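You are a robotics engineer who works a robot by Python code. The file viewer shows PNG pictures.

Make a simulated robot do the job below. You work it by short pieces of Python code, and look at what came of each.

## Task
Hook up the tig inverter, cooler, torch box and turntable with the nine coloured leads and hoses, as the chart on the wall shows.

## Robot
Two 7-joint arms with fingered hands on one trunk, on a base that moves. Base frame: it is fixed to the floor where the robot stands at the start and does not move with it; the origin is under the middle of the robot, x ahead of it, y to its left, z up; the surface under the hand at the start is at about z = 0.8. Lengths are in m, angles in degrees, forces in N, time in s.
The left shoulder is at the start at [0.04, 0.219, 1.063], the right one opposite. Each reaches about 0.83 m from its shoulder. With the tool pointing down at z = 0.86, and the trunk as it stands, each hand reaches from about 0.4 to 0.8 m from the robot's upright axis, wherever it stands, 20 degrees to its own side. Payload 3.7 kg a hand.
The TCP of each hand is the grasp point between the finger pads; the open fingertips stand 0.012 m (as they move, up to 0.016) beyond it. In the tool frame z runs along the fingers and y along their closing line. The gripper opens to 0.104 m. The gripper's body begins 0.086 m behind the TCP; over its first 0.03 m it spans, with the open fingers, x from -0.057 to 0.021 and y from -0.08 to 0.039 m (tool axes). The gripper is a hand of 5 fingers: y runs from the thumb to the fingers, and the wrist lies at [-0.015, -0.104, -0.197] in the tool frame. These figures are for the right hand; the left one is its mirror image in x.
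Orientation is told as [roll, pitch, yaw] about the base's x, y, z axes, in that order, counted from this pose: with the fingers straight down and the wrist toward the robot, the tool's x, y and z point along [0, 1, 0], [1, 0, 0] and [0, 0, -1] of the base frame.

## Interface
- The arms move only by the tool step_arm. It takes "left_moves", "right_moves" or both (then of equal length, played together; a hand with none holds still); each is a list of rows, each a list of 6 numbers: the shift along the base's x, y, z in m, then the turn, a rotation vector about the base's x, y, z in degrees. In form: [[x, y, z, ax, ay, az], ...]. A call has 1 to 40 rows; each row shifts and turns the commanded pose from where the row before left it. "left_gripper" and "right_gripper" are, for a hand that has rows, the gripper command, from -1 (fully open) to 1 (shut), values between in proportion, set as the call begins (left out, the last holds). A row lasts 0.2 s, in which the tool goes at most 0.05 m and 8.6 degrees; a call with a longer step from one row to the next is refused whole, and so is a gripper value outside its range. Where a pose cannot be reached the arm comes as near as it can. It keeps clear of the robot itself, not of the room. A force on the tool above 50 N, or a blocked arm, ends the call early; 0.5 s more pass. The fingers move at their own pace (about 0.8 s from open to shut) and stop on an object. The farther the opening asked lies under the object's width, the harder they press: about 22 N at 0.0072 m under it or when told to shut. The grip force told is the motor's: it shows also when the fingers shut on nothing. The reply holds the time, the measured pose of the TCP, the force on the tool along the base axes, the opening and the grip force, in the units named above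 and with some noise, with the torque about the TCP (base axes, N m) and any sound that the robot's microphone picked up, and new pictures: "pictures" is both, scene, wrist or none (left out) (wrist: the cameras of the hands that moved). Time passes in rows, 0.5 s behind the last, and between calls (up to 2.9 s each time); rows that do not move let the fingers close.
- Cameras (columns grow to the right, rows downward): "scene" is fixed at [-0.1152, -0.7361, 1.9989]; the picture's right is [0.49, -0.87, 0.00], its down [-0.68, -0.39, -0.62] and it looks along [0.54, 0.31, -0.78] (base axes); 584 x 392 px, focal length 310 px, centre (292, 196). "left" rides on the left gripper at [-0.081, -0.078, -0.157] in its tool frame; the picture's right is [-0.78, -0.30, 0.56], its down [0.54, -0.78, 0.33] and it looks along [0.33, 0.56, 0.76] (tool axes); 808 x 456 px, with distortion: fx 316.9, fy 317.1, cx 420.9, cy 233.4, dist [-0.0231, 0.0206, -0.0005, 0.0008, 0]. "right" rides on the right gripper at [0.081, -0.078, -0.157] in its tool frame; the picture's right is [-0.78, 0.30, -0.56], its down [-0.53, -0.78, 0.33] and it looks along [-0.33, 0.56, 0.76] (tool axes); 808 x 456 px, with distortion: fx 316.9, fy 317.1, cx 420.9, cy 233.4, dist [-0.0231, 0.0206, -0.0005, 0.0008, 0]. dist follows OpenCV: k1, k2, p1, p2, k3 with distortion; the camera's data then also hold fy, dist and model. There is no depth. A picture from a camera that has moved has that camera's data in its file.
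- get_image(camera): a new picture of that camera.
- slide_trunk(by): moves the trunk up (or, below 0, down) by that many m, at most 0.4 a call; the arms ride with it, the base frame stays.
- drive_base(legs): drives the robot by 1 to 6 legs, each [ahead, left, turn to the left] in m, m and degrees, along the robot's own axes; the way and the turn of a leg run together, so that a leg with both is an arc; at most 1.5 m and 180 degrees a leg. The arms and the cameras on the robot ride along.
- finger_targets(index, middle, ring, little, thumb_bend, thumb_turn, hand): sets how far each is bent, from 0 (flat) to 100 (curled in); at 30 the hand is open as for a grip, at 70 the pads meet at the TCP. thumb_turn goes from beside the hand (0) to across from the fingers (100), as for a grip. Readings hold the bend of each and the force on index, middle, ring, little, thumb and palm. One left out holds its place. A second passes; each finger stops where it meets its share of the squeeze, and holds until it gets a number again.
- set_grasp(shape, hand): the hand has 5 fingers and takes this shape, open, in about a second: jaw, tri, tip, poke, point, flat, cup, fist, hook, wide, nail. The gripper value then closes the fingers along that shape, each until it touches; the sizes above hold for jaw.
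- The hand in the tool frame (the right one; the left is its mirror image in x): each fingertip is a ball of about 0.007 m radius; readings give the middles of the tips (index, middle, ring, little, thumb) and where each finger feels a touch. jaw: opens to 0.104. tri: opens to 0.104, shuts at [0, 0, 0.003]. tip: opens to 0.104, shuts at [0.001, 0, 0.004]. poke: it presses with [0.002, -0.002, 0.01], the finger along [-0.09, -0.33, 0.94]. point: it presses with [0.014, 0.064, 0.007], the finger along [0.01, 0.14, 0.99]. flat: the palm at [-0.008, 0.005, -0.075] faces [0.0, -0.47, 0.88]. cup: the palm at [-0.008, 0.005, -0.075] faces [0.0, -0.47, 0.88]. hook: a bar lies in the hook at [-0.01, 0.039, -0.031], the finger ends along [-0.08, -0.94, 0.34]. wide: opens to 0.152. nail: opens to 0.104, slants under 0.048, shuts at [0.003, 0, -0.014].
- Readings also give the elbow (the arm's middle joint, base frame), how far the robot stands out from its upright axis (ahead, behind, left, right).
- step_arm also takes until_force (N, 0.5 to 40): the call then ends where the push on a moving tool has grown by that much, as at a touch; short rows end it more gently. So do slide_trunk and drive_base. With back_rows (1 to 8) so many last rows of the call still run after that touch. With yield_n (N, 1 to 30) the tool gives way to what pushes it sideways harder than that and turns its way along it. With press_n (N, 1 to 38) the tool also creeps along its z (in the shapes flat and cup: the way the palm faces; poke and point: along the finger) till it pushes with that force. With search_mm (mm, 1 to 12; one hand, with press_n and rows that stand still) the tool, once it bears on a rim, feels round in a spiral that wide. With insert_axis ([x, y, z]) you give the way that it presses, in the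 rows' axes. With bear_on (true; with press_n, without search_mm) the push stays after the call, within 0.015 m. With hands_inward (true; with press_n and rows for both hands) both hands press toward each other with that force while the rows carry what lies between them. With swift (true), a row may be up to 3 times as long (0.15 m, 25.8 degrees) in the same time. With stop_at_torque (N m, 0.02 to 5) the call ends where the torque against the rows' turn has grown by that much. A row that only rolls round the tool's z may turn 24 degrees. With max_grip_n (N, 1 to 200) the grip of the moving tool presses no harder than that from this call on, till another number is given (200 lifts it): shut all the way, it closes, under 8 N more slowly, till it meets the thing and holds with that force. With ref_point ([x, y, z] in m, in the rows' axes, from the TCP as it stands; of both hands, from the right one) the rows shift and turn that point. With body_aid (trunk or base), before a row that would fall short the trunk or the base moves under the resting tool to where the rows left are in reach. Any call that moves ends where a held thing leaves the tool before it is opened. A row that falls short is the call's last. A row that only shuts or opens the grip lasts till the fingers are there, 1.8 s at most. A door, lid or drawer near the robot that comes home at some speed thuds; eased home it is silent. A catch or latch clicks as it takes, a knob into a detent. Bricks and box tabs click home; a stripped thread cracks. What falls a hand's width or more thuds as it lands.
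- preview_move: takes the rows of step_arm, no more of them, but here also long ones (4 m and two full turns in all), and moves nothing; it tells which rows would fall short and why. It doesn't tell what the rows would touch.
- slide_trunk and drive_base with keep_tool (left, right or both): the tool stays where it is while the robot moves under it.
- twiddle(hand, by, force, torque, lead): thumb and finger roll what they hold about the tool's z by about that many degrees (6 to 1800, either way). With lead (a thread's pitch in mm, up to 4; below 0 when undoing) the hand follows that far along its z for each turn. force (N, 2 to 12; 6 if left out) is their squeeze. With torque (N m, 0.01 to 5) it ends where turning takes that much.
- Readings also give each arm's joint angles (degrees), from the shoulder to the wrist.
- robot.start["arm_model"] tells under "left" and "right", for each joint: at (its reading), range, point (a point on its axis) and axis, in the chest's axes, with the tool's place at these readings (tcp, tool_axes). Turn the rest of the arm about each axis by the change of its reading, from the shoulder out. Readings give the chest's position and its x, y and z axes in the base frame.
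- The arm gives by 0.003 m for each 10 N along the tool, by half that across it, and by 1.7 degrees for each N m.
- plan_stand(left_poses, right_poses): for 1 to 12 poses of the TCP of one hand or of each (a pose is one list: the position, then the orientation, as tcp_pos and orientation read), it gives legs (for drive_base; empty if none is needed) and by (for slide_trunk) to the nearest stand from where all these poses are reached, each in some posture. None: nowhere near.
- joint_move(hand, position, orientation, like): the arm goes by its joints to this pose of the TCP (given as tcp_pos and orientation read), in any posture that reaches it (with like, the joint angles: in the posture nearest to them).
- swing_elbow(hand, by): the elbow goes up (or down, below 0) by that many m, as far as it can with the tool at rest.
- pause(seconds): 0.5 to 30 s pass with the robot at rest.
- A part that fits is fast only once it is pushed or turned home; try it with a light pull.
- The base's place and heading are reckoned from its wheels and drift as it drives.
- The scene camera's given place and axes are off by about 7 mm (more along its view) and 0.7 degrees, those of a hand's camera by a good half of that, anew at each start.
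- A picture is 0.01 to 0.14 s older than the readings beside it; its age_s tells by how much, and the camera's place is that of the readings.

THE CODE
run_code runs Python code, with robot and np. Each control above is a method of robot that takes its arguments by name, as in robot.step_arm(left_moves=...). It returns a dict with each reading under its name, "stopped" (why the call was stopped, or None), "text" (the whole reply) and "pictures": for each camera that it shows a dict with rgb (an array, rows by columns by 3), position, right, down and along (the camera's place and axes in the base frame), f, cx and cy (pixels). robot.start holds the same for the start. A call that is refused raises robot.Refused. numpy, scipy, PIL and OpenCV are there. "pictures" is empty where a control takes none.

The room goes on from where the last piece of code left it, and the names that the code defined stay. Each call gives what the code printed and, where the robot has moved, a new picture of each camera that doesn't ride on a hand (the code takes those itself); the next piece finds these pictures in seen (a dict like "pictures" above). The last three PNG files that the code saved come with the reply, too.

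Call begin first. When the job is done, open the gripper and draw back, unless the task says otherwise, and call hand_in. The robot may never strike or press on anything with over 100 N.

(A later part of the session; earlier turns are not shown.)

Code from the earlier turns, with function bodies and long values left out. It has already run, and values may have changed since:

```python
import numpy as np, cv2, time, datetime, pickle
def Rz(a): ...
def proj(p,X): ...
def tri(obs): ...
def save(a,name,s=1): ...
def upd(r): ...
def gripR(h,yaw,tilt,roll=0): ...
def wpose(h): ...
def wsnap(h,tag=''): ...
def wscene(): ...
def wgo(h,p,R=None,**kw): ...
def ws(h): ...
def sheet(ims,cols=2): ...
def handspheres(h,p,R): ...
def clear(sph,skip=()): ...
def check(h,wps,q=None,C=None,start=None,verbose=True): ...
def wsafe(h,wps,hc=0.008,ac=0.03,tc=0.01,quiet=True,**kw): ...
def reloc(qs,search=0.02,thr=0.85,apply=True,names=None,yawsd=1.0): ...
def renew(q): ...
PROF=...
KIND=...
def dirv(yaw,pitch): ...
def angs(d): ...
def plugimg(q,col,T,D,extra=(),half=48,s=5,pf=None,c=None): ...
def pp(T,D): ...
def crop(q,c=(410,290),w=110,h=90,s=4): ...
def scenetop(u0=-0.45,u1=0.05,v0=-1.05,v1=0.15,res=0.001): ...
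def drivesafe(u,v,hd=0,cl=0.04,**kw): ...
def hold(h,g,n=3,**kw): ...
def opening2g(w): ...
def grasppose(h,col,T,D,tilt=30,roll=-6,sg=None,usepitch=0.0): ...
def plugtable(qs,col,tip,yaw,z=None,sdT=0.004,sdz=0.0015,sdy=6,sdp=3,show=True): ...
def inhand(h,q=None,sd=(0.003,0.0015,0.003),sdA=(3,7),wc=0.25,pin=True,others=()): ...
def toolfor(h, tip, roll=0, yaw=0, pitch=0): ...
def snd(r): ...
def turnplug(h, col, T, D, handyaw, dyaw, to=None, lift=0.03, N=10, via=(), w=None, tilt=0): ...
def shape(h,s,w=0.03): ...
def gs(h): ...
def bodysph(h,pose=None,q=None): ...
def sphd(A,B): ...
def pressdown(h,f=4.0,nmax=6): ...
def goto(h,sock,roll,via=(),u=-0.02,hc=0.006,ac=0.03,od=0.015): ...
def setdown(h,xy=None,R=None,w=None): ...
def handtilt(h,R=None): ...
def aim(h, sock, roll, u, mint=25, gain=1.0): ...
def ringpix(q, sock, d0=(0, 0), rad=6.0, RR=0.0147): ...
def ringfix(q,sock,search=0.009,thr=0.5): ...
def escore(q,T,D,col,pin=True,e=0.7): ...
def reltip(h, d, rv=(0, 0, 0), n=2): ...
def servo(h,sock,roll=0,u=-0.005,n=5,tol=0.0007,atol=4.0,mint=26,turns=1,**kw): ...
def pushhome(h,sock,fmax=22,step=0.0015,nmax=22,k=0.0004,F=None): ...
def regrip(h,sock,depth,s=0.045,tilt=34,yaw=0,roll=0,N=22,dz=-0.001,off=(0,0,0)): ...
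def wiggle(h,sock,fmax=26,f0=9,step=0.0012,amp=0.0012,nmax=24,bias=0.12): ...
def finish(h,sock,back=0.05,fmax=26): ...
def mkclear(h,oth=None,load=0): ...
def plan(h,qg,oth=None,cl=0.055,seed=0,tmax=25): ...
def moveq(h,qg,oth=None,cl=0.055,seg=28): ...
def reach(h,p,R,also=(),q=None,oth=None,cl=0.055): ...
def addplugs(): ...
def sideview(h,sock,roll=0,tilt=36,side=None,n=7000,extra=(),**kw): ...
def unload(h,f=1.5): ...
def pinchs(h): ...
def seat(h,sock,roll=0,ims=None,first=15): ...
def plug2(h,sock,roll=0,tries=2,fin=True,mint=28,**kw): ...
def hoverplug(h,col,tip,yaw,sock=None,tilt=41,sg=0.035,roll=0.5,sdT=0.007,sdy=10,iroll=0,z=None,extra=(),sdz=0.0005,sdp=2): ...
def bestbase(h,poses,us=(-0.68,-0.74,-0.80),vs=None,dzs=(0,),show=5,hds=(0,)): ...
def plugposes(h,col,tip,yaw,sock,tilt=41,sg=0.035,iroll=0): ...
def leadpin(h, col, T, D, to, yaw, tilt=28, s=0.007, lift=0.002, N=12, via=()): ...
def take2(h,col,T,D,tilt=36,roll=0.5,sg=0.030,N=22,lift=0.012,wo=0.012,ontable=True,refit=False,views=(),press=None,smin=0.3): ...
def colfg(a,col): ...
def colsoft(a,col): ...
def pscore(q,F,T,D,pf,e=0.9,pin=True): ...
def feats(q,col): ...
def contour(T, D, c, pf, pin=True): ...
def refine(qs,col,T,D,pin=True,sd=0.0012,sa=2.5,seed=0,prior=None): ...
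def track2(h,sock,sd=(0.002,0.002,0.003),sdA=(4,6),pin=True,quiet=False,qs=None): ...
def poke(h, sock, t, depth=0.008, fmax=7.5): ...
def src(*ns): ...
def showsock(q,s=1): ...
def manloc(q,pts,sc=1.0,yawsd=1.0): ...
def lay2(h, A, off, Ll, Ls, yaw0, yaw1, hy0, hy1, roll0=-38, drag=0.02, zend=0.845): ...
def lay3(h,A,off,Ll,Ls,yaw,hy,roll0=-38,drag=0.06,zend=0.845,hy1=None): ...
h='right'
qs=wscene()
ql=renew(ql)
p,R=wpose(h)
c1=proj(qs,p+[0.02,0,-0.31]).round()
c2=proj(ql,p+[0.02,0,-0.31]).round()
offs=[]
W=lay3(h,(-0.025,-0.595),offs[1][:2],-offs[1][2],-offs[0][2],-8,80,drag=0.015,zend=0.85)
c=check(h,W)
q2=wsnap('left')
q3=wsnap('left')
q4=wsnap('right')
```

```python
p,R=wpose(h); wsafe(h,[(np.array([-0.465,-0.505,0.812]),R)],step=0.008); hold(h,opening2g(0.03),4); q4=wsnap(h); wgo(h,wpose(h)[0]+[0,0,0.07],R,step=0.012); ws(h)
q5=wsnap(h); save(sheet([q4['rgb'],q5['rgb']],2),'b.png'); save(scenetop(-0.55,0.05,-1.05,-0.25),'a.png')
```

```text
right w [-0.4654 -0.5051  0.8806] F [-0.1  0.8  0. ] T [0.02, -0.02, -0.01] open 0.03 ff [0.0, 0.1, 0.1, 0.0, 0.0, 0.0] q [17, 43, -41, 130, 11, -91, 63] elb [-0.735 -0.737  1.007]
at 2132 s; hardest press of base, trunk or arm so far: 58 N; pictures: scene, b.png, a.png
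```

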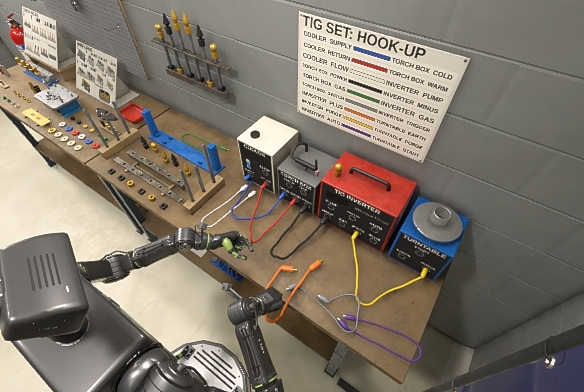

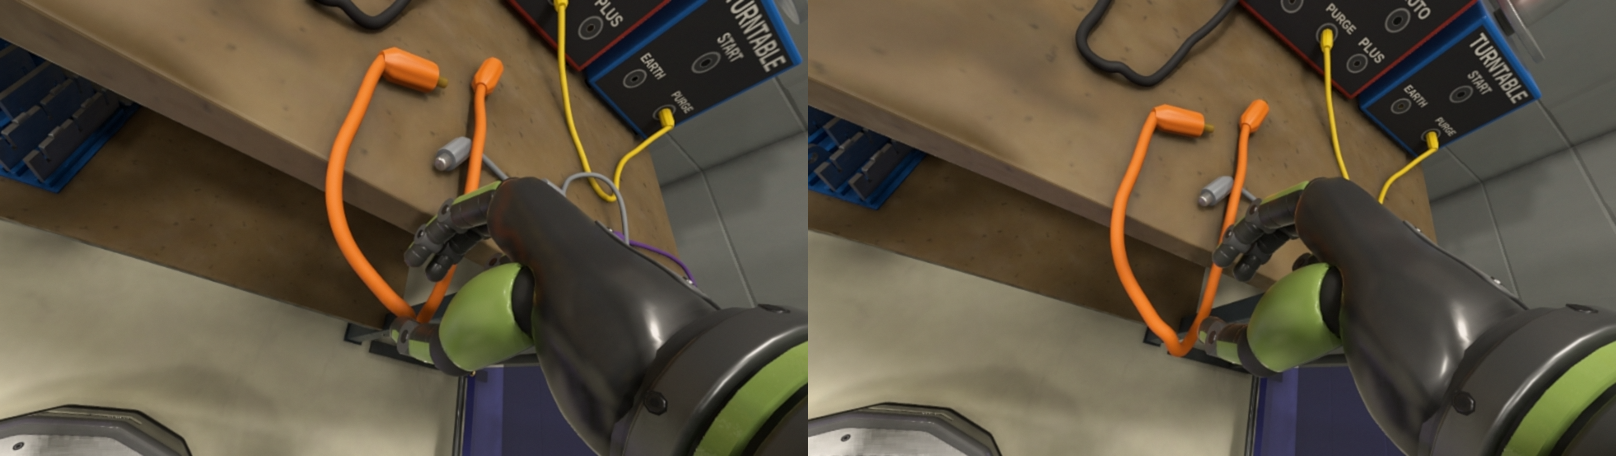

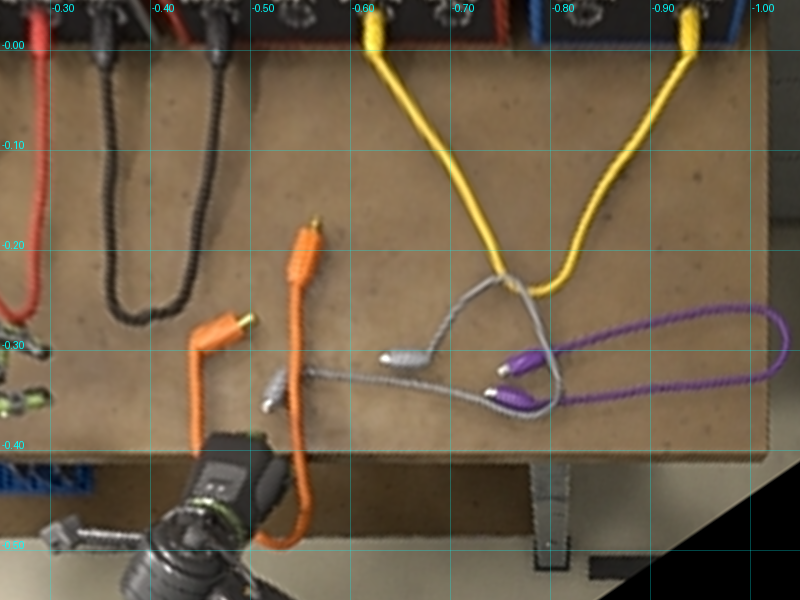

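```python
src('grasppose','plugtable','turnplug','inhand','toolfor','goto')
def gp(h,col,tip,yaw,tilt,sg): return grasppose(h,col,np.array([tip[0],tip[1],0.8+PROF[KIND[col]][2]]),dirv(yaw,0),tilt,0,sg)
for tilt in(41,25):
    G,R=gp('left','orange',(-0.27,-0.507),-68,tilt,0.046); G2,R2=gp('left','orange',(-0.085,-0.54),-15,tilt,0.046)
    o=bestbase('left',[(G+[0,0,0.06],R),(G,R),(G2,R2)],us=(-0.68,-0.74,-0.8),vs=np.arange(-0.6,-0.29,0.05),show=4)
```

```text
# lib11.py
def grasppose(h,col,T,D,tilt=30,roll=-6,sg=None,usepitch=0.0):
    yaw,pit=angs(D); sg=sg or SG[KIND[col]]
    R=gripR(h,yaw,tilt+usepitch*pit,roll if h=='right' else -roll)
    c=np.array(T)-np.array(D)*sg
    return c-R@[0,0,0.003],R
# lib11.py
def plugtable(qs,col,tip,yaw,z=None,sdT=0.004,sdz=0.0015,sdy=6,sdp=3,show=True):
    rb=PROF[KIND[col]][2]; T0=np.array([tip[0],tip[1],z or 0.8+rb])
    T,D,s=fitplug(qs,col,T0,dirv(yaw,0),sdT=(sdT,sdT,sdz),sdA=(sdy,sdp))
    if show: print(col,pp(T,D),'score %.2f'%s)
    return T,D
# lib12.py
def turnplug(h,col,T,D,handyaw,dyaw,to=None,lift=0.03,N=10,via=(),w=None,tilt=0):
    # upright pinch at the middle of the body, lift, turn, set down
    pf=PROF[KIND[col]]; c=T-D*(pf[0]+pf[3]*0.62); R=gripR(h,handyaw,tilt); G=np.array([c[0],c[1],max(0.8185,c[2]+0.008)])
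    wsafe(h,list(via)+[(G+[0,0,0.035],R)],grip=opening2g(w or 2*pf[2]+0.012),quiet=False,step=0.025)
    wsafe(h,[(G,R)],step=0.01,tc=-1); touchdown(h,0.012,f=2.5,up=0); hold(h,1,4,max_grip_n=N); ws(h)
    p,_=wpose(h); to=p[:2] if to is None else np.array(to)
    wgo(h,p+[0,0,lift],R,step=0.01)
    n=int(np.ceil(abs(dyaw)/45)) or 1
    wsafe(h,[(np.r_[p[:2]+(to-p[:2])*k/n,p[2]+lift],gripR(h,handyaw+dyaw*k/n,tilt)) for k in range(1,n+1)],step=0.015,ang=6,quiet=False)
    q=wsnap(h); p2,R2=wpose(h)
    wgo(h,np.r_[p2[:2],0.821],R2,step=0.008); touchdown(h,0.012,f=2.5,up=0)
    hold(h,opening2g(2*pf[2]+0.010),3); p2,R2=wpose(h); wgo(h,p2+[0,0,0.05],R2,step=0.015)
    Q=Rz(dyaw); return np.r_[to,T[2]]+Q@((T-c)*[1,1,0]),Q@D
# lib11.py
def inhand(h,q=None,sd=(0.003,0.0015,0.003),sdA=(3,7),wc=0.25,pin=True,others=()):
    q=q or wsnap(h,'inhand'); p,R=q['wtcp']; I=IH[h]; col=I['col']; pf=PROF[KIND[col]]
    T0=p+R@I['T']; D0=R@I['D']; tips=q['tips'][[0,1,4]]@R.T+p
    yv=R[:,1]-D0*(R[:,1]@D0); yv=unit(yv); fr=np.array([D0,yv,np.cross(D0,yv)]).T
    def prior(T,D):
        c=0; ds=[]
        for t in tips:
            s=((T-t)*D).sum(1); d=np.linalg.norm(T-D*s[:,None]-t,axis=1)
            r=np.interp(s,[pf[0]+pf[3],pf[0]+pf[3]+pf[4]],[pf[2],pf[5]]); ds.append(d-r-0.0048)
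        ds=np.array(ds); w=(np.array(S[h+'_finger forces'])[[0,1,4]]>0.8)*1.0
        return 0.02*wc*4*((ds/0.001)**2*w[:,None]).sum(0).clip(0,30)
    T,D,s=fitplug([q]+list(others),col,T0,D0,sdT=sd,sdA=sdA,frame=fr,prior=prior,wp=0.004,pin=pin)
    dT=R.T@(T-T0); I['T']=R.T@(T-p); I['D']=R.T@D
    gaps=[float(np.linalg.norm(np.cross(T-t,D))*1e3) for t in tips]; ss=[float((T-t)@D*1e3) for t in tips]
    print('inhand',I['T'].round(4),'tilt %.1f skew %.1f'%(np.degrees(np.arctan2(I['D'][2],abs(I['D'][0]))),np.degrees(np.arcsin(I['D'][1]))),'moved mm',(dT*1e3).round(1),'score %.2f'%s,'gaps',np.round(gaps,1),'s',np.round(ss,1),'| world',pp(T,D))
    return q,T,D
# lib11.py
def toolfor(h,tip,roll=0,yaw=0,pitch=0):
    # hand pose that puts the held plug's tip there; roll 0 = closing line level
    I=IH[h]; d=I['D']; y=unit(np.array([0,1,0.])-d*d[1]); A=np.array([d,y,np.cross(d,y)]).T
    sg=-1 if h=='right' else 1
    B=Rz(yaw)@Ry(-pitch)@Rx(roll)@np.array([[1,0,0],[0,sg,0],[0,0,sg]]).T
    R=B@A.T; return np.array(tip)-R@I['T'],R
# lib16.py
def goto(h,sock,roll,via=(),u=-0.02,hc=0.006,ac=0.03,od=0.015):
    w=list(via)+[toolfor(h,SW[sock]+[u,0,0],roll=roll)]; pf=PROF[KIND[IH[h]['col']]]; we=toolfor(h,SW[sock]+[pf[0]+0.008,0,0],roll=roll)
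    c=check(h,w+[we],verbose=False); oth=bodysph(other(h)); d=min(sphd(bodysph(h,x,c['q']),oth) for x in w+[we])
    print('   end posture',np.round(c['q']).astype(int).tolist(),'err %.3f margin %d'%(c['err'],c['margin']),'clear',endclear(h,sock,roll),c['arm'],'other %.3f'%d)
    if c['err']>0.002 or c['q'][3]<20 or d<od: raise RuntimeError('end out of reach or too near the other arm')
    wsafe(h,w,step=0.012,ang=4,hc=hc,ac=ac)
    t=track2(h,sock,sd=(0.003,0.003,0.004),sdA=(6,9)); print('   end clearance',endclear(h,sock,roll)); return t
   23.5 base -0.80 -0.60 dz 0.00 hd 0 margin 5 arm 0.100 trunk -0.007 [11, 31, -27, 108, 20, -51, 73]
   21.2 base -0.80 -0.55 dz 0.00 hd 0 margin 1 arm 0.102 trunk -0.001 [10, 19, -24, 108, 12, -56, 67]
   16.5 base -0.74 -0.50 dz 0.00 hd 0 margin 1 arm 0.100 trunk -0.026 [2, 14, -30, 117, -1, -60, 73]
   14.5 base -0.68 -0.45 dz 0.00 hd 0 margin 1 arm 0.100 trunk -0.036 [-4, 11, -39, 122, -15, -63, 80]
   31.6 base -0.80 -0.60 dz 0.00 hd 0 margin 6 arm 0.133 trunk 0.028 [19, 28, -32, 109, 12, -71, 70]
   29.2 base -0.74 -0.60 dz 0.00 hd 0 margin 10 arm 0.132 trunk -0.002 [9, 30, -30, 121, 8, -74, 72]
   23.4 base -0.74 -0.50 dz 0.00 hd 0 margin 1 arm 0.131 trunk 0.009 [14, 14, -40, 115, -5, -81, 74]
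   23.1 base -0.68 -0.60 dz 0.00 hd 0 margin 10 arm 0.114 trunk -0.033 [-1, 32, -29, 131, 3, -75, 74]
at 2132 s; hardest press of base, trunk or arm so far: 58 N; pictures: none, as the robot has not moved
```

```python
c=np.array([-0.286,-0.468,0.8185]); c2=np.array([-0.125,-0.535,0.8185])
for tl in(0,-15,15):
    ps=[(c+[0,0,0.04],gripR('right',112,tl)),(c,gripR('right',112,tl)),((c+c2)/2+[0,0,0.03],gripR('right',140,tl)),(c2,gripR('right',170,tl))]
    print(tl); o=bestbase('right',ps,us=(-0.68,-0.74,-0.8),vs=np.arange(-0.6,-0.29,0.05),show=3)
    print([clear(handspheres('right',*x)) for x in ps])
```

```text
0
   55.4 base -0.68 -0.50 dz 0.00 hd 0 margin 30 arm 0.086 trunk 0.051 [28, 14, -61, 112, 7, -85, 44]
   54.2 base -0.68 -0.45 dz 0.00 hd 0 margin 26 arm 0.087 trunk 0.064 [23, 20, -54, 118, 9, -83, 38]
   53.3 base -0.68 -0.55 dz 0.00 hd 0 margin 29 arm 0.086 trunk 0.031 [31, 6, -64, 105, 4, -86, 46]
[(0.088, 'curl', 'table'), (0.048, 'curl', 'table'), (0.078, 'curl', 'table'), (0.033, 'knuck', 'p_MINUS')]
-15
   57.5 base -0.74 -0.35 dz 0.00 hd 0 margin 30 arm 0.138 trunk 0.092 [26, 28, -50, 114, 8, -82, 27]
   57.3 base -0.74 -0.40 dz 0.00 hd 0 margin 29 arm 0.138 trunk 0.068 [28, 20, -53, 110, 3, -86, 28]
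   57.1 base -0.74 -0.30 dz 0.00 hd 0 margin 28 arm 0.139 trunk 0.113 [24, 37, -46, 116, 13, -77, 26]
[(0.088, 'thumb', 'table'), (0.048, 'thumb', 'table'), (0.078, 'thumb', 'table'), (0.046, 'knuck', 'p_MINUS')]
15
   23.2 base -0.68 -0.45 dz 0.00 hd 0 margin 8 arm 0.038 trunk 0.084 [22, 27, -49, 117, 25, -69, 41]
   22.8 base -0.68 -0.40 dz 0.00 hd 0 margin 7 arm 0.038 trunk 0.107 [24, 39, -52, 119, 31, -62, 43]
   16.0 base -0.68 -0.50 dz 0.00 hd 0 margin 1 arm 0.037 trunk 0.073 [28, 22, -58, 113, 21, -71, 48]
[(0.079, 'curl', 'table'), (0.039, 'curl', 'table'), (0.069, 'curl', 'table'), (0.019, 'wrist', 'inv')]
at 2132 s; hardest press of base, trunk or arm so far: 58 N; pictures: none, as the robot has not moved
```

```python
pl,Rl=wpose('left'); wsafe('left',[(pl+[0.02,0.22,0.06],Rz(25)@Rl)],step=0.03,quiet=False)
h='right'; p,R=wpose(h); wsafe(h,[(p+[0.04,0,0.03],R)],step=0.02); shape(h,'tip',0.035)
drivesafe(-0.75,-0.40,0); ws('left')
R=gripR(h,112,-12); reach(h,c+[0,0,0.07],R,also=[(c,R),(c2,gripR(h,170,-12))]); q=wsnap(h); x=reloc([q]); q=renew(q)
T,D=plugtable([q],'orange',(-0.27,-0.507),-68,sdT=0.008,sdy=12,sdz=0.0005,sdp=2)
save(sheet([q['rgb'],plugimg(q,'orange',T,D,half=56,s=4)],2),'a.png')
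```

```text
check left hand (0.14, 'knuck', 'table') arm (0.224, 'fore', 'table') tip (0.167, 'tcp', 'table') ikerr 0.000 margin 19 q2max 40 [10, 40, -11, 124, 37, -56, 97]
drive clearance (0.092, 'right tcp', 'table')
base [-0.747 -0.403  0.01 ]
left w [-0.2444 -0.2269  1.0304] F [-0.6 -0.  -0.5] T [-0.01, 0.0, 0.01] open 0.0264 ff [0.1, 0.1, 0.0, 0.1, 0.0, 0.0] q [9, 40, -10, 124, 38, -56, 96] elb [-0.649  0.016  0.993]
   q [38, 25, -59, 112, 14, -87, 37] margin 28 arm 0.127 other 0.226 trunk 0.093
   way [[38, 25, -59, 112, 14, -87, 37]]
right w [-0.286  -0.4692  0.8886] F [0.1 0.3 0.1] T [0.03, -0.01, -0.01] open 0.0366 ff [0.0, 0.1, 0.1, 0.0, 0.0, 0.0] q [38, 25, -59, 112, 14, -87, 37] elb [-0.518 -0.738  1.009]
reloc n=2 rms 0.01 px  du 0.1 dv 2.2 mm yaw 0.01 dz 0.8 ['PUMP', 'TGAS']
orange tip [-0.2674 -0.4987  0.8118] yaw -64.2 pitch 0.0 score 0.85
at 2145 s; hardest press of base, trunk or arm so far: 58 N; pictures: scene, a.png
```

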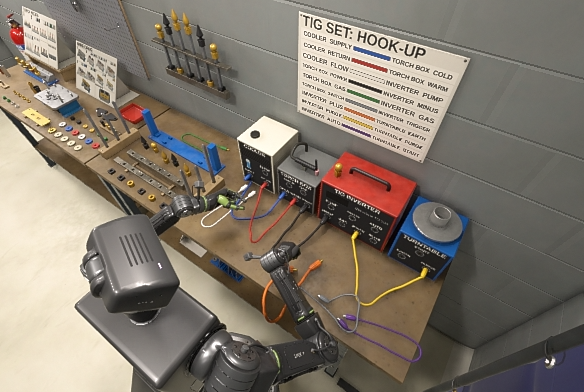

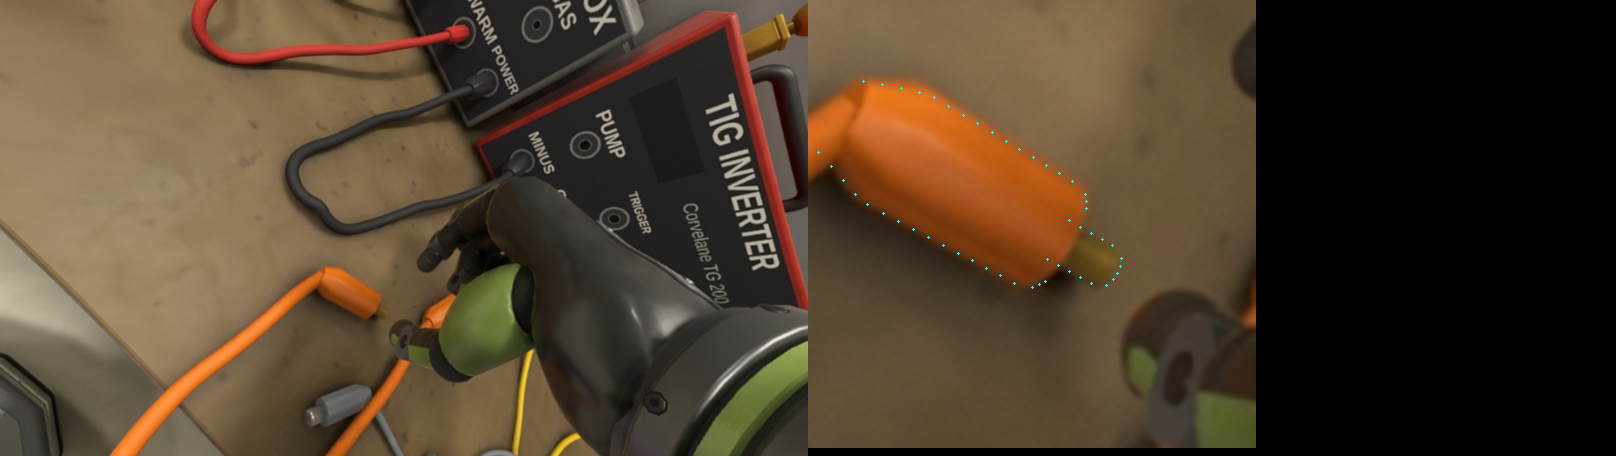

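```python
T2,D2=turnplug(h,'orange',T,D,angs(D)[0]+180,58,to=(-0.115,-0.527),lift=0.025,N=14,tilt=-12); print(pp(T2,D2))
q=wsnap(h); save(q['rgb'],'b.png'); save(scenetop(-0.55,0.05,-1.05,-0.25),'a.png')
```

```text
check right hand (0.085, 'thumb', 'table') arm (0.172, 'upper', 'table') tip (0.044, 'tcp', 'table') ikerr 0.000 margin 31 q2max 25 [36, 25, -61, 109, 13, -80, 35]
STOPPED: stopped in row 12 (right hand): the force on the tool changed by as much as was asked; the commanded pose now lies on the row's line, as far along as the tool got
touch True tips low [0.8017 0.8533 0.8026]
right w [-0.2848 -0.4646  0.8134] F [ 1.3 -1.   3.6] T [0.02, -0.05, -0.05] open 0.017 ff [17.6, 0.1, 0.0, 0.0, 13.6, 0.1] q [33, 25, -62, 103, 10, -73, 35] elb [-0.541 -0.74   0.987]
check right hand (0.04, 'knuck', 'p_MINUS') arm (0.111, 'fore', 'inv') tip (0.026, 'tcp', 'table') ikerr 0.000 margin 37 q2max 31 [61, 18, -60, 40, 92, -59, -82]
STOPPED: stopped in row 11 (right hand): the force on the tool changed by as much as was asked; the commanded pose now lies on the row's line, as far along as the tool got
touch True tips low [0.8019 0.8645 0.8024]
tip [-0.0749 -0.5314  0.8118] yaw -6.2 pitch 0.0
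at 2164 s; hardest press of base, trunk or arm so far: 58 N; pictures: scene, b.png, a.png
```

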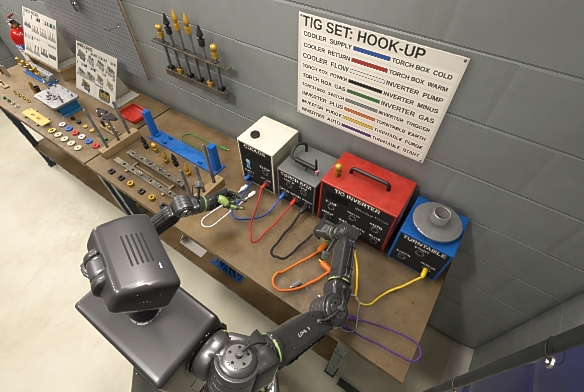

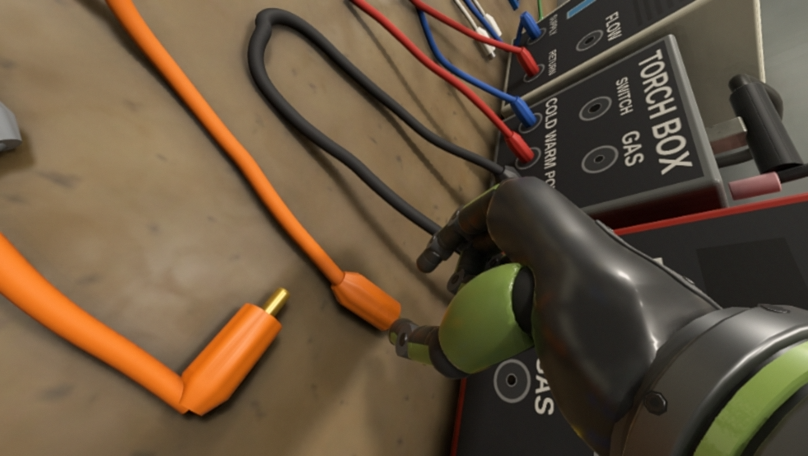

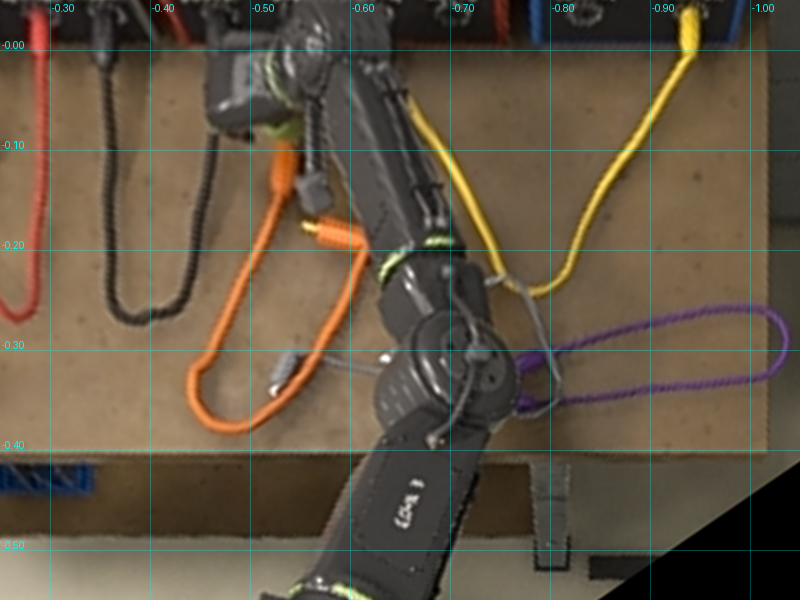

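```python
ws(h)
o=bestbase(h,plugposes(h,'orange',(-0.175,-0.553),72,'EARTH',sg=0.046),us=(-0.68,-0.74),vs=np.arange(-0.6,-0.29,0.05),dzs=(0,-0.05))
src('plug2','seat','poke')
```

```text
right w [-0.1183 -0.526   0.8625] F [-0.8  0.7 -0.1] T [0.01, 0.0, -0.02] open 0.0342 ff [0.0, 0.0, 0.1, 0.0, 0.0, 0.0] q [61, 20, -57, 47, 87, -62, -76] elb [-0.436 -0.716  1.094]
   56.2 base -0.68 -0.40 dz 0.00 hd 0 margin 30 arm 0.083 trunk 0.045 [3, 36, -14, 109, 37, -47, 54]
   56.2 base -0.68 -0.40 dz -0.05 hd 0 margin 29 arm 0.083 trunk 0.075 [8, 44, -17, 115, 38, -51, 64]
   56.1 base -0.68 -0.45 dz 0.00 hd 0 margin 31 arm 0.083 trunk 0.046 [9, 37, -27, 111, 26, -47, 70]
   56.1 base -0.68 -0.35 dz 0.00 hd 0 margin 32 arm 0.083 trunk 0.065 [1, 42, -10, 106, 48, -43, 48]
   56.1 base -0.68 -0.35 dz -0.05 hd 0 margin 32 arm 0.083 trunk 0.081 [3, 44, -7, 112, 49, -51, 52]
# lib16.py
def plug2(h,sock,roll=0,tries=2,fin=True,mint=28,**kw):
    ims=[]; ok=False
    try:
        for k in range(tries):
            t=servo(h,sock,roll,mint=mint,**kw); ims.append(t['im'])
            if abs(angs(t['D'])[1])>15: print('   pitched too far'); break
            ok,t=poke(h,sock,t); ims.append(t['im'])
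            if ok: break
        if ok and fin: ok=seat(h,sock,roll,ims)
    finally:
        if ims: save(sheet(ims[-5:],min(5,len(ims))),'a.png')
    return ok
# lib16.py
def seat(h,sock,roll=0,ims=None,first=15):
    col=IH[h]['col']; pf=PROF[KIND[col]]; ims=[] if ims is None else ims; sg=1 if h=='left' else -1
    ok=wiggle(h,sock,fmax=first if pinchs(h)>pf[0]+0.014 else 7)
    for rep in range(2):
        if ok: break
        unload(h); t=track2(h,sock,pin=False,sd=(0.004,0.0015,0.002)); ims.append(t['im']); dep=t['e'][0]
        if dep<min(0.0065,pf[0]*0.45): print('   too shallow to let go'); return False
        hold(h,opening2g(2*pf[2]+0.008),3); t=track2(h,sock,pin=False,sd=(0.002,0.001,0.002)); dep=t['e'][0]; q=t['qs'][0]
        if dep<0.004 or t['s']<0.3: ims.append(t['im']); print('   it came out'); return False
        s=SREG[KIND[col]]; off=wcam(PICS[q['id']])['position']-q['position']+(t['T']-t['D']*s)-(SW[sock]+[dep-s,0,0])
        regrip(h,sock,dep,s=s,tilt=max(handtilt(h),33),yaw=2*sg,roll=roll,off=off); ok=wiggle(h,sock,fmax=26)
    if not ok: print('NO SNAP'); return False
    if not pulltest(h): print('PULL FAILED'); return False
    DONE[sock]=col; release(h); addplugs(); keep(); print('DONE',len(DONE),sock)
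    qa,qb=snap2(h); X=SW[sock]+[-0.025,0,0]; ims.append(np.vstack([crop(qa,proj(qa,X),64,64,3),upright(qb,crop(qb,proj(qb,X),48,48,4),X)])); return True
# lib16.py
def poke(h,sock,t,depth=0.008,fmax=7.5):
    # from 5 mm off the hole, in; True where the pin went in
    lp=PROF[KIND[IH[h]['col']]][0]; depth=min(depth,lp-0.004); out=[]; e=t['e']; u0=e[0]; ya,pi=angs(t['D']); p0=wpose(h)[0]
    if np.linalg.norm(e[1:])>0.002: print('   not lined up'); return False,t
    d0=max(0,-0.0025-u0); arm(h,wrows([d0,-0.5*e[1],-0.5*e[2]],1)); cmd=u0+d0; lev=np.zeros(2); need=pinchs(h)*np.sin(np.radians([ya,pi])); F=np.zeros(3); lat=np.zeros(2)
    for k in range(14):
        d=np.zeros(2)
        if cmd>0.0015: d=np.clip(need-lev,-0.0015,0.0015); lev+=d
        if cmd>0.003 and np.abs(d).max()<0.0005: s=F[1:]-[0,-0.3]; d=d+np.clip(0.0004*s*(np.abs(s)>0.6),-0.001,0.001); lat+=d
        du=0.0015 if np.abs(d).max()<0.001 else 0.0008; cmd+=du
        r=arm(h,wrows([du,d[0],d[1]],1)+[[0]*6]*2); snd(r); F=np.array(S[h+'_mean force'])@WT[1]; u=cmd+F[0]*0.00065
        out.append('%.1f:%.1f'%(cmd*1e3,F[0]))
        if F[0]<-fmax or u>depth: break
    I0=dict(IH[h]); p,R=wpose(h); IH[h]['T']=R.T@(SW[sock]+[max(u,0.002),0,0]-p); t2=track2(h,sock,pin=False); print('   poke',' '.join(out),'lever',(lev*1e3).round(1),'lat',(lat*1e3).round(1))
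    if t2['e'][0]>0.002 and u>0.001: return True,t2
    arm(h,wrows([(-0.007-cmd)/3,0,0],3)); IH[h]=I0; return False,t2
at 2164 s; hardest press of base, trunk or arm so far: 58 N; pictures: none, as the robot has not moved
```

```python
moveq(h,[30,25,-40,110,15,-70,45]); drivesafe(-0.68,-0.46,0)
T,D,q=hoverplug(h,'orange',(-0.175,-0.553),72,'EARTH',sg=0.046)
```

```text
way [[51, 21, -46, 75, 66, -58, -36], [30, 25, -40, 110, 15, -70, 45]]
right w [-0.2226 -0.4813  0.9286] F [-0.6 -0.4 -0.1] T [-0.01, -0.02, -0.02] open 0.0342 ff [0.0, 0.1, 0.1, 0.0, 0.0, 0.1] q [30, 25, -40, 110, 15, -71, 45] elb [-0.548 -0.748  0.99 ]
drive clearance (0.109, 'right tcp', 'table')
base [-0.681 -0.461  0.196]
   q [13, 40, -30, 115, 26, -52, 76] margin 29 arm 0.083 other 0.333 trunk 0.052
   way [[13, 40, -30, 115, 26, -52, 76]]
right w [-0.1899 -0.5998  0.9027] F [-0.3  0.3 -0.8] T [0.03, 0.0, 0.0] open 0.0356 ff [0.0, 0.0, 0.0, 0.0, 0.0, 0.1] q [14, 41, -30, 116, 26, -53, 76] elb [-0.562 -0.879  0.995]
reloc n=5 rms 0.22 px  du 0.5 dv 0.7 mm yaw 0.06 dz -0.3 ['EARTH', 'IGAS', 'PLUS', 'PUMP', 'TGAS']
orange tip [-0.1777 -0.5462  0.8127] yaw 75.6 pitch 1.4 score 0.96
at 2177 s; hardest press of base, trunk or arm so far: 58 N; pictures: scene, a.png
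```

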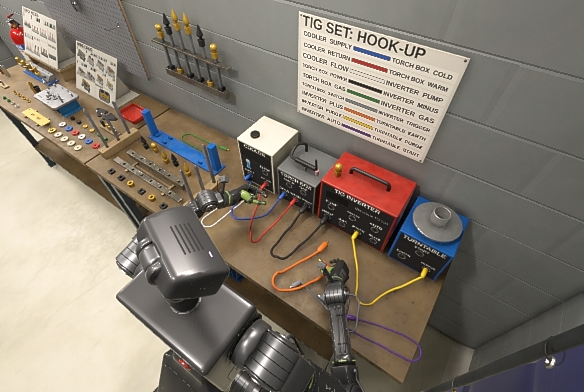

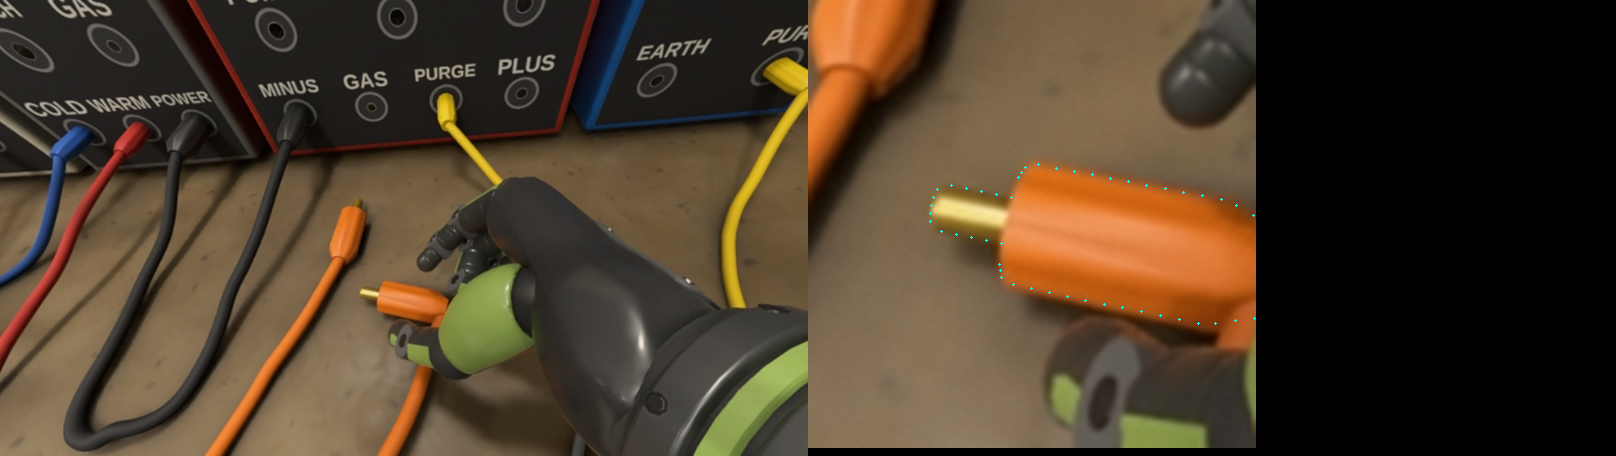

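```python
ok,ims=take2(h,'orange',T,D,tilt=41,sg=0.045,N=22); print(ok); save(sheet(ims,3),'a.png')
```

```text
centring 1.2 mm, s off -1.4, fit 0.84
STOPPED: stopped in row 4 (right hand): the held thing left the tool; the commanded pose is now the measured one
touch True tips low [0.8028 0.8357 0.8043]
  open 0.0160 motor 21.9 ff [20.7, 0.0, 0.0, 0.1, 20.7, 0.0] tips [[0.8, 14.4, 3.8], [-1.0, -16.7, 4.0]] touch [(0, [-0.1, -4.7, 0.6]), (4, [1.1, 3.9, -1.5])]
   gap 31.2 mm F [0.07, -0.02, 0.1]
  open 0.0156 motor 22.0 ff [21.0, 0.0, 0.0, 0.0, 21.1, 0.0] tips [[0.8, 14.4, 3.8], [-1.0, -16.7, 4.0]] touch [(0, [-0.3, -3.2, -0.1]), (4, [-0.5, 4.4, -0.9])]
inhand [ 0.0336 -0.0063  0.0327] tilt 42.1 skew -6.6 moved mm [-1.1 -6.5 -0.6] score 0.91 gaps [15.6 39.6 15.6] s [45.8 92.6 43.4] | world tip [-0.1852 -0.5477  0.825 ] yaw 82.0 pitch -1.1
True
at 2187 s; hardest press of base, trunk or arm so far: 58 N; pictures: scene, a.png
```

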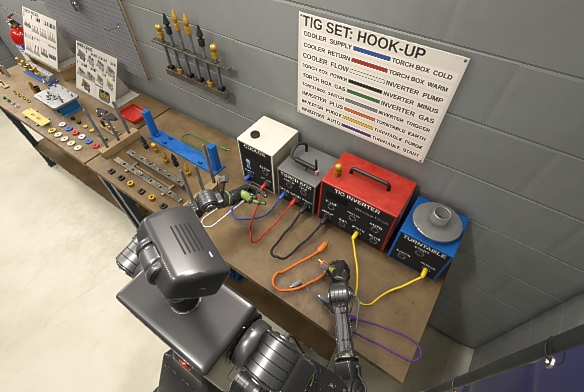

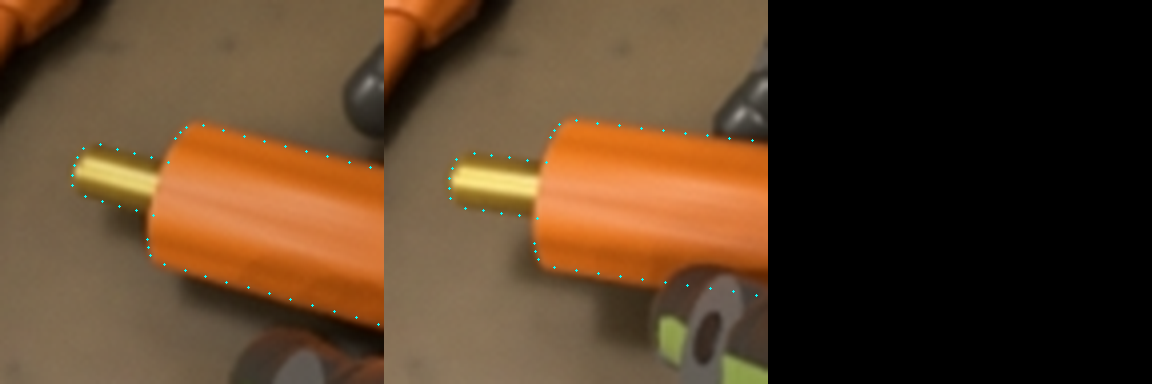

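```python
w=[toolfor(h,(-0.17,-0.56,0.865),yaw=70),toolfor(h,(-0.12,-0.66,0.875),yaw=35),toolfor(h,(-0.08,-0.76,0.87),yaw=10),toolfor(h,(-0.05,-0.8212,0.862),yaw=0)]
wsafe(h,w,step=0.012,ang=4,quiet=False); gs(h)
q,T2,D2=inhand(h,sdA=(6,12)); save(sheet([q['rgb'],plugimg(q,'orange',T2,D2,half=56,s=4)],2),'a.png')
```

```text
check right hand (0.04, 'knuck', 'table') arm (0.11, 'fore', 'table') tip (0.03, 'tcp', 'table') ikerr 0.000 margin 30 q2max 37 [20, 11, -8, 86, -33, -78, 118]
  open 0.0156 motor 21.8 ff [20.9, 0.0, 0.0, 0.1, 21.0, 0.0] tips [[0.8, 14.4, 3.8], [-1.0, -16.7, 4.0]] touch [(0, [-0.5, -3.9, 0.9]), (4, [-0.3, 5.0, -0.9])]
inhand [ 0.0336 -0.0064  0.0323] tilt 42.5 skew -6.2 moved mm [-0.  -0.1 -0.3] score 0.84 gaps [16.1 38.6 15.2] s [45.4 92.7 43.3] | world tip [-0.0506 -0.8202  0.8617] yaw -0.3 pitch -0.4
at 2194 s; hardest press of base, trunk or arm so far: 58 N; pictures: scene, a.png
```

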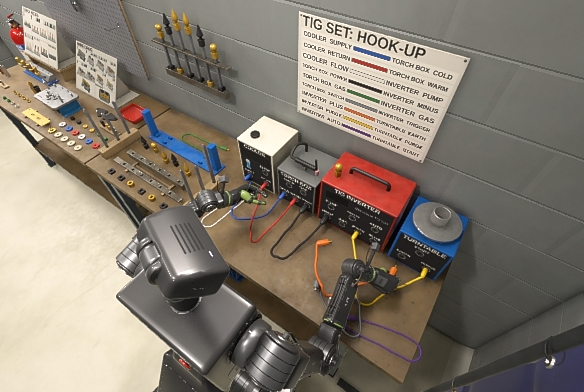

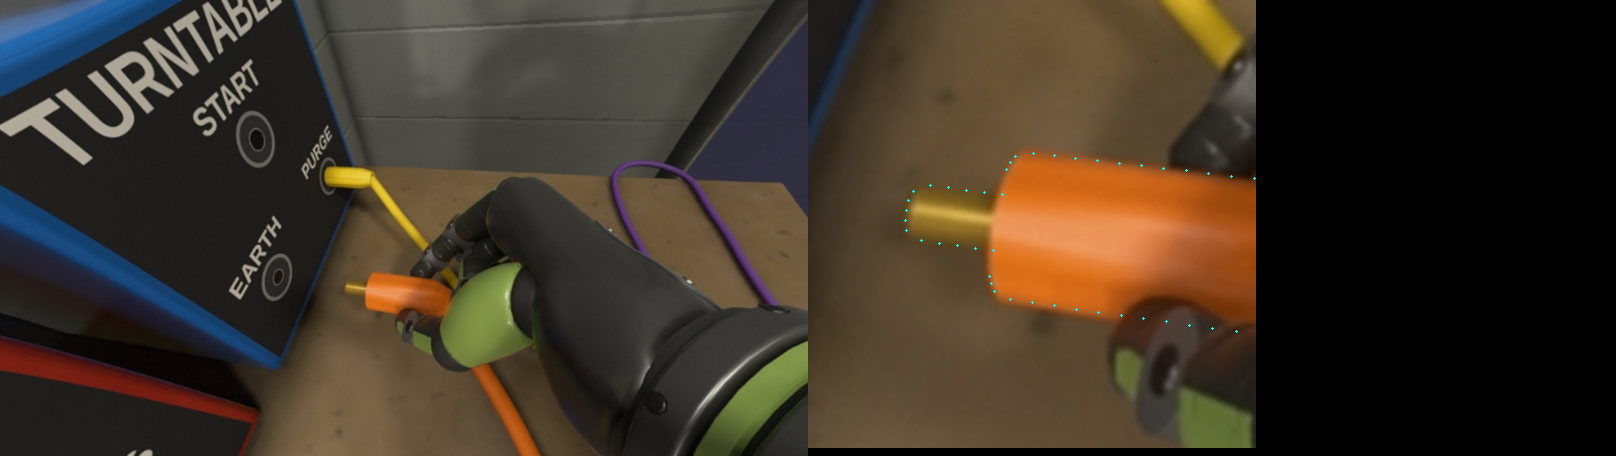

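```python
sideview(h,'EARTH',tilt=38,az=(14,36),el=(-5,35))
t=goto(h,'EARTH',0,u=-0.018); save(t['im'],'a.png')
```

```text
side -36.8 d 0.34 el 6 az 17 [474. 287.] cl 0.030 0.116 tcp [-0.08 -0.69  0.88] [56, -11, -78, 36, -72, 20, -26]
   side -36.9 d 0.38 el 1 az 36 [547.  88.] cl 0.033 0.097 tcp [-0.07 -0.58  0.95] [47, 8, -78, 68, -90, -24, 71]
   side -36.9 d 0.39 el 6 az 32 [632. 194.] cl 0.040 0.110 tcp [-0.07 -0.6   0.98] [39, 1, -46, 58, -31, 28, 10]
no way found (ends 0.156 0.034)
   way [[25, 14, -46, 95, -32, -37, 100], [47, 8, -78, 68, -90, -24, 71]]
left w [-0.0726 -0.5858  0.9486] F [-0.2  0.6  1.2] T [0.0, -0.02, -0.01] open 0.0264 ff [0.0, 0.1, 0.0, 0.1, 0.0, 0.0] q [45, 8, -74, 70, -92, -21, 70] elb [-0.414 -0.214  1.011]
   end posture [34, 10, -12, 64, -33, -71, 123] err 0.000 margin 33 clear (0.038, 'thumb', 'turn') (0.112, 'fore', 'table') other 0.036
  off mm [-19.4  -0.2  -2. ] yaw 0.2 pitch 1.9 fit 1.01 0.49 moved 0.7 pinch 1.3 rings 1.00 1.00 (1.0 2.4 mm) tilt 40/42
   end clearance (0.036, 'thumb', 'turn')
at 2205 s; hardest press of base, trunk or arm so far: 58 N; pictures: scene, a.png
```

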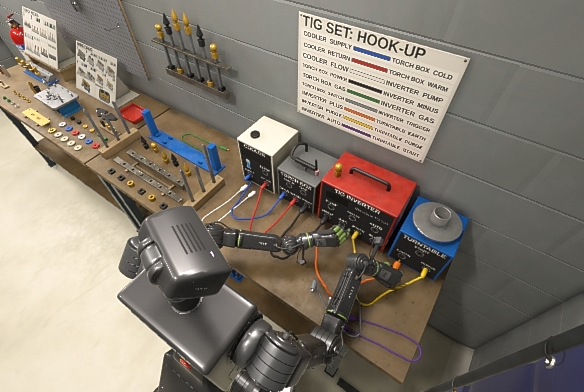

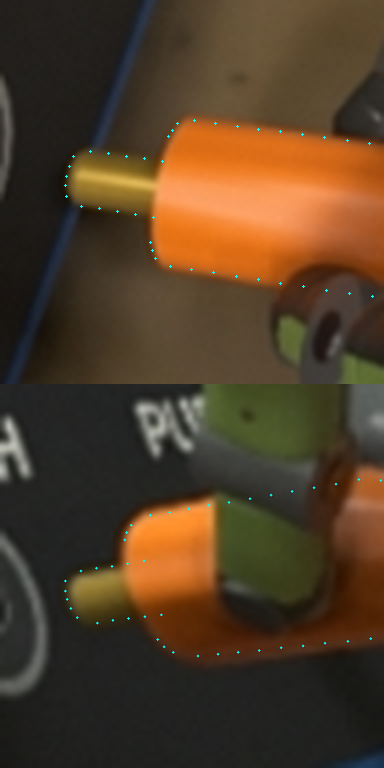

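```python
ok=plug2(h,'EARTH',0,mint=30,turns=2,n=6,atol=3); print(ok)
```

```text
off mm [-19.4  -0.   -1.8] yaw 0.3 pitch 2.0 fit 1.02 0.49 moved 0.1 pinch 1.3 rings 1.00 1.00 (1.1 2.5 mm) tilt 40/42
  off mm [-5.4  1.7 -1.1] yaw -0.3 pitch 0.9 fit 0.96 0.48 moved 0.8 pinch 1.5 rings 0.93 0.93 (1.1 2.5 mm) tilt 41/42
  off mm [-5.6  1.3  0.1] yaw -0.1 pitch 0.9 fit 0.95 0.46 moved 0.8 pinch 1.2 rings 0.92 0.94 (1.9 2.4 mm) tilt 42/42
  off mm [-3.7 -0.6  0.9] yaw 0.1 pitch 1.6 fit 0.95 0.45 moved 1.5 pinch 0.9 rings 0.90 0.96 (0.8 2.4 mm) tilt 41/42
  off mm [-5.2 -0.   0. ] yaw -0.3 pitch 0.9 fit 0.94 0.46 moved 1.2 pinch 1.6 rings 0.90 0.93 (1.4 2.4 mm) tilt 42/42
  off mm [10.9  0.1  0.8] yaw 0.8 pitch 1.6 fit 0.91 0.37 moved 3.3 pinch 0.7 rings 0.89 0.71 (1.6 2.2 mm) tilt 41/42
   poke -1.0:-0.2 0.5:-0.6 2.0:-0.4 3.5:0.2 5.0:-1.6 6.5:-2.9 8.0:-4.5 9.5:-5.7 11.0:-4.3 lever [-0.2  0.7] lat [ 1.3 -0.3]
push 11.5:[-3, 0, -1] 13.6:[-5, 0, -1] 13.7:[-7, 0, 0] 14.1:[-8, 1, 0] 14.5:[-9, 0, 0] 15.3:[-11, 0, 1] 15.8:[-11, 0, 0] 16.0:[-13, 1, 1] 16.5:[-14, -1, 0] 19.7:[-11, -1, -1]heard: snap lat mm [1.1 1.2]
pull (u mm, N) [(19.9, -5.8), (19.5, -2.7), (19.4, -0.9), (19.7, 2.1), (19.5, 3.8)]
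DONE 9 EARTH
True
at 2240 s; hardest press of base, trunk or arm so far: 58 N; pictures: scene, a.png
```

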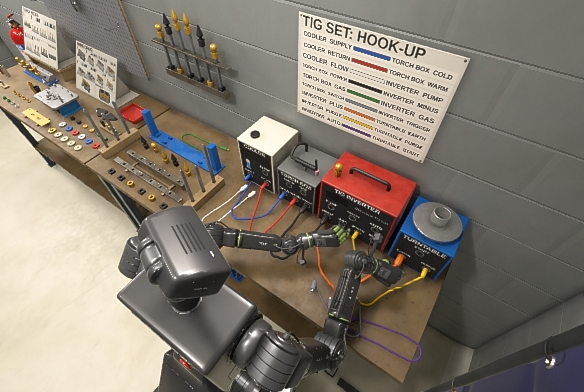

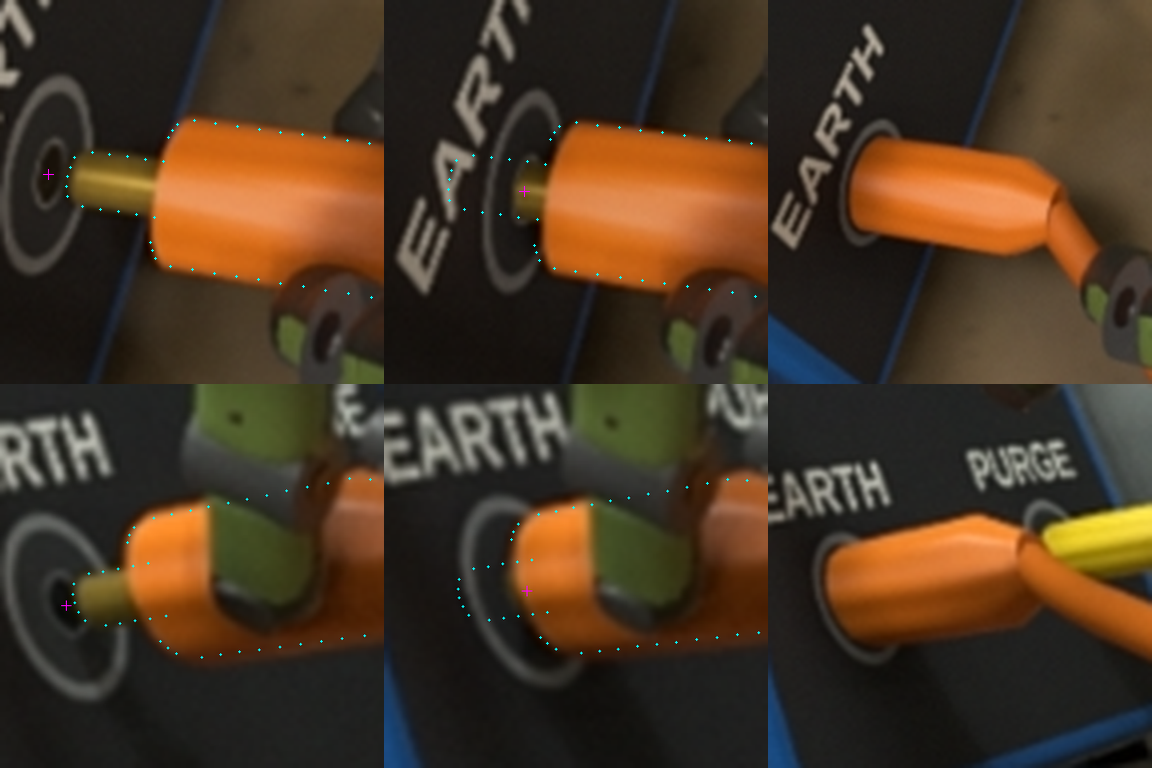

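```python
p,R=wpose(h); wsafe(h,[(p+[-0.03,0,0.06],R)],step=0.02)
moveq('left',[22,25,-25,105,0,-35,70]); ql=wsnap('left')
save(scenetop(-0.55,0.05,-1.05,-0.25),'a.png'); save(ql['rgb'],'b.png')
```

```text
way [[17, 11, -47, 99, -41, -31, 60], [22, 25, -25, 105, 0, -35, 70]]
left w [-0.0691 -0.3242  1.0211] F [-0.2  0.4  0.9] T [0.02, -0.01, -0.04] open 0.0264 ff [0.1, 0.1, 0.0, 0.0, 0.1, 0.0] q [24, 29, -29, 106, -2, -36, 77] elb [-0.514 -0.098  0.983]
at 2248 s; hardest press of base, trunk or arm so far: 58 N; pictures: scene, a.png, b.png
```

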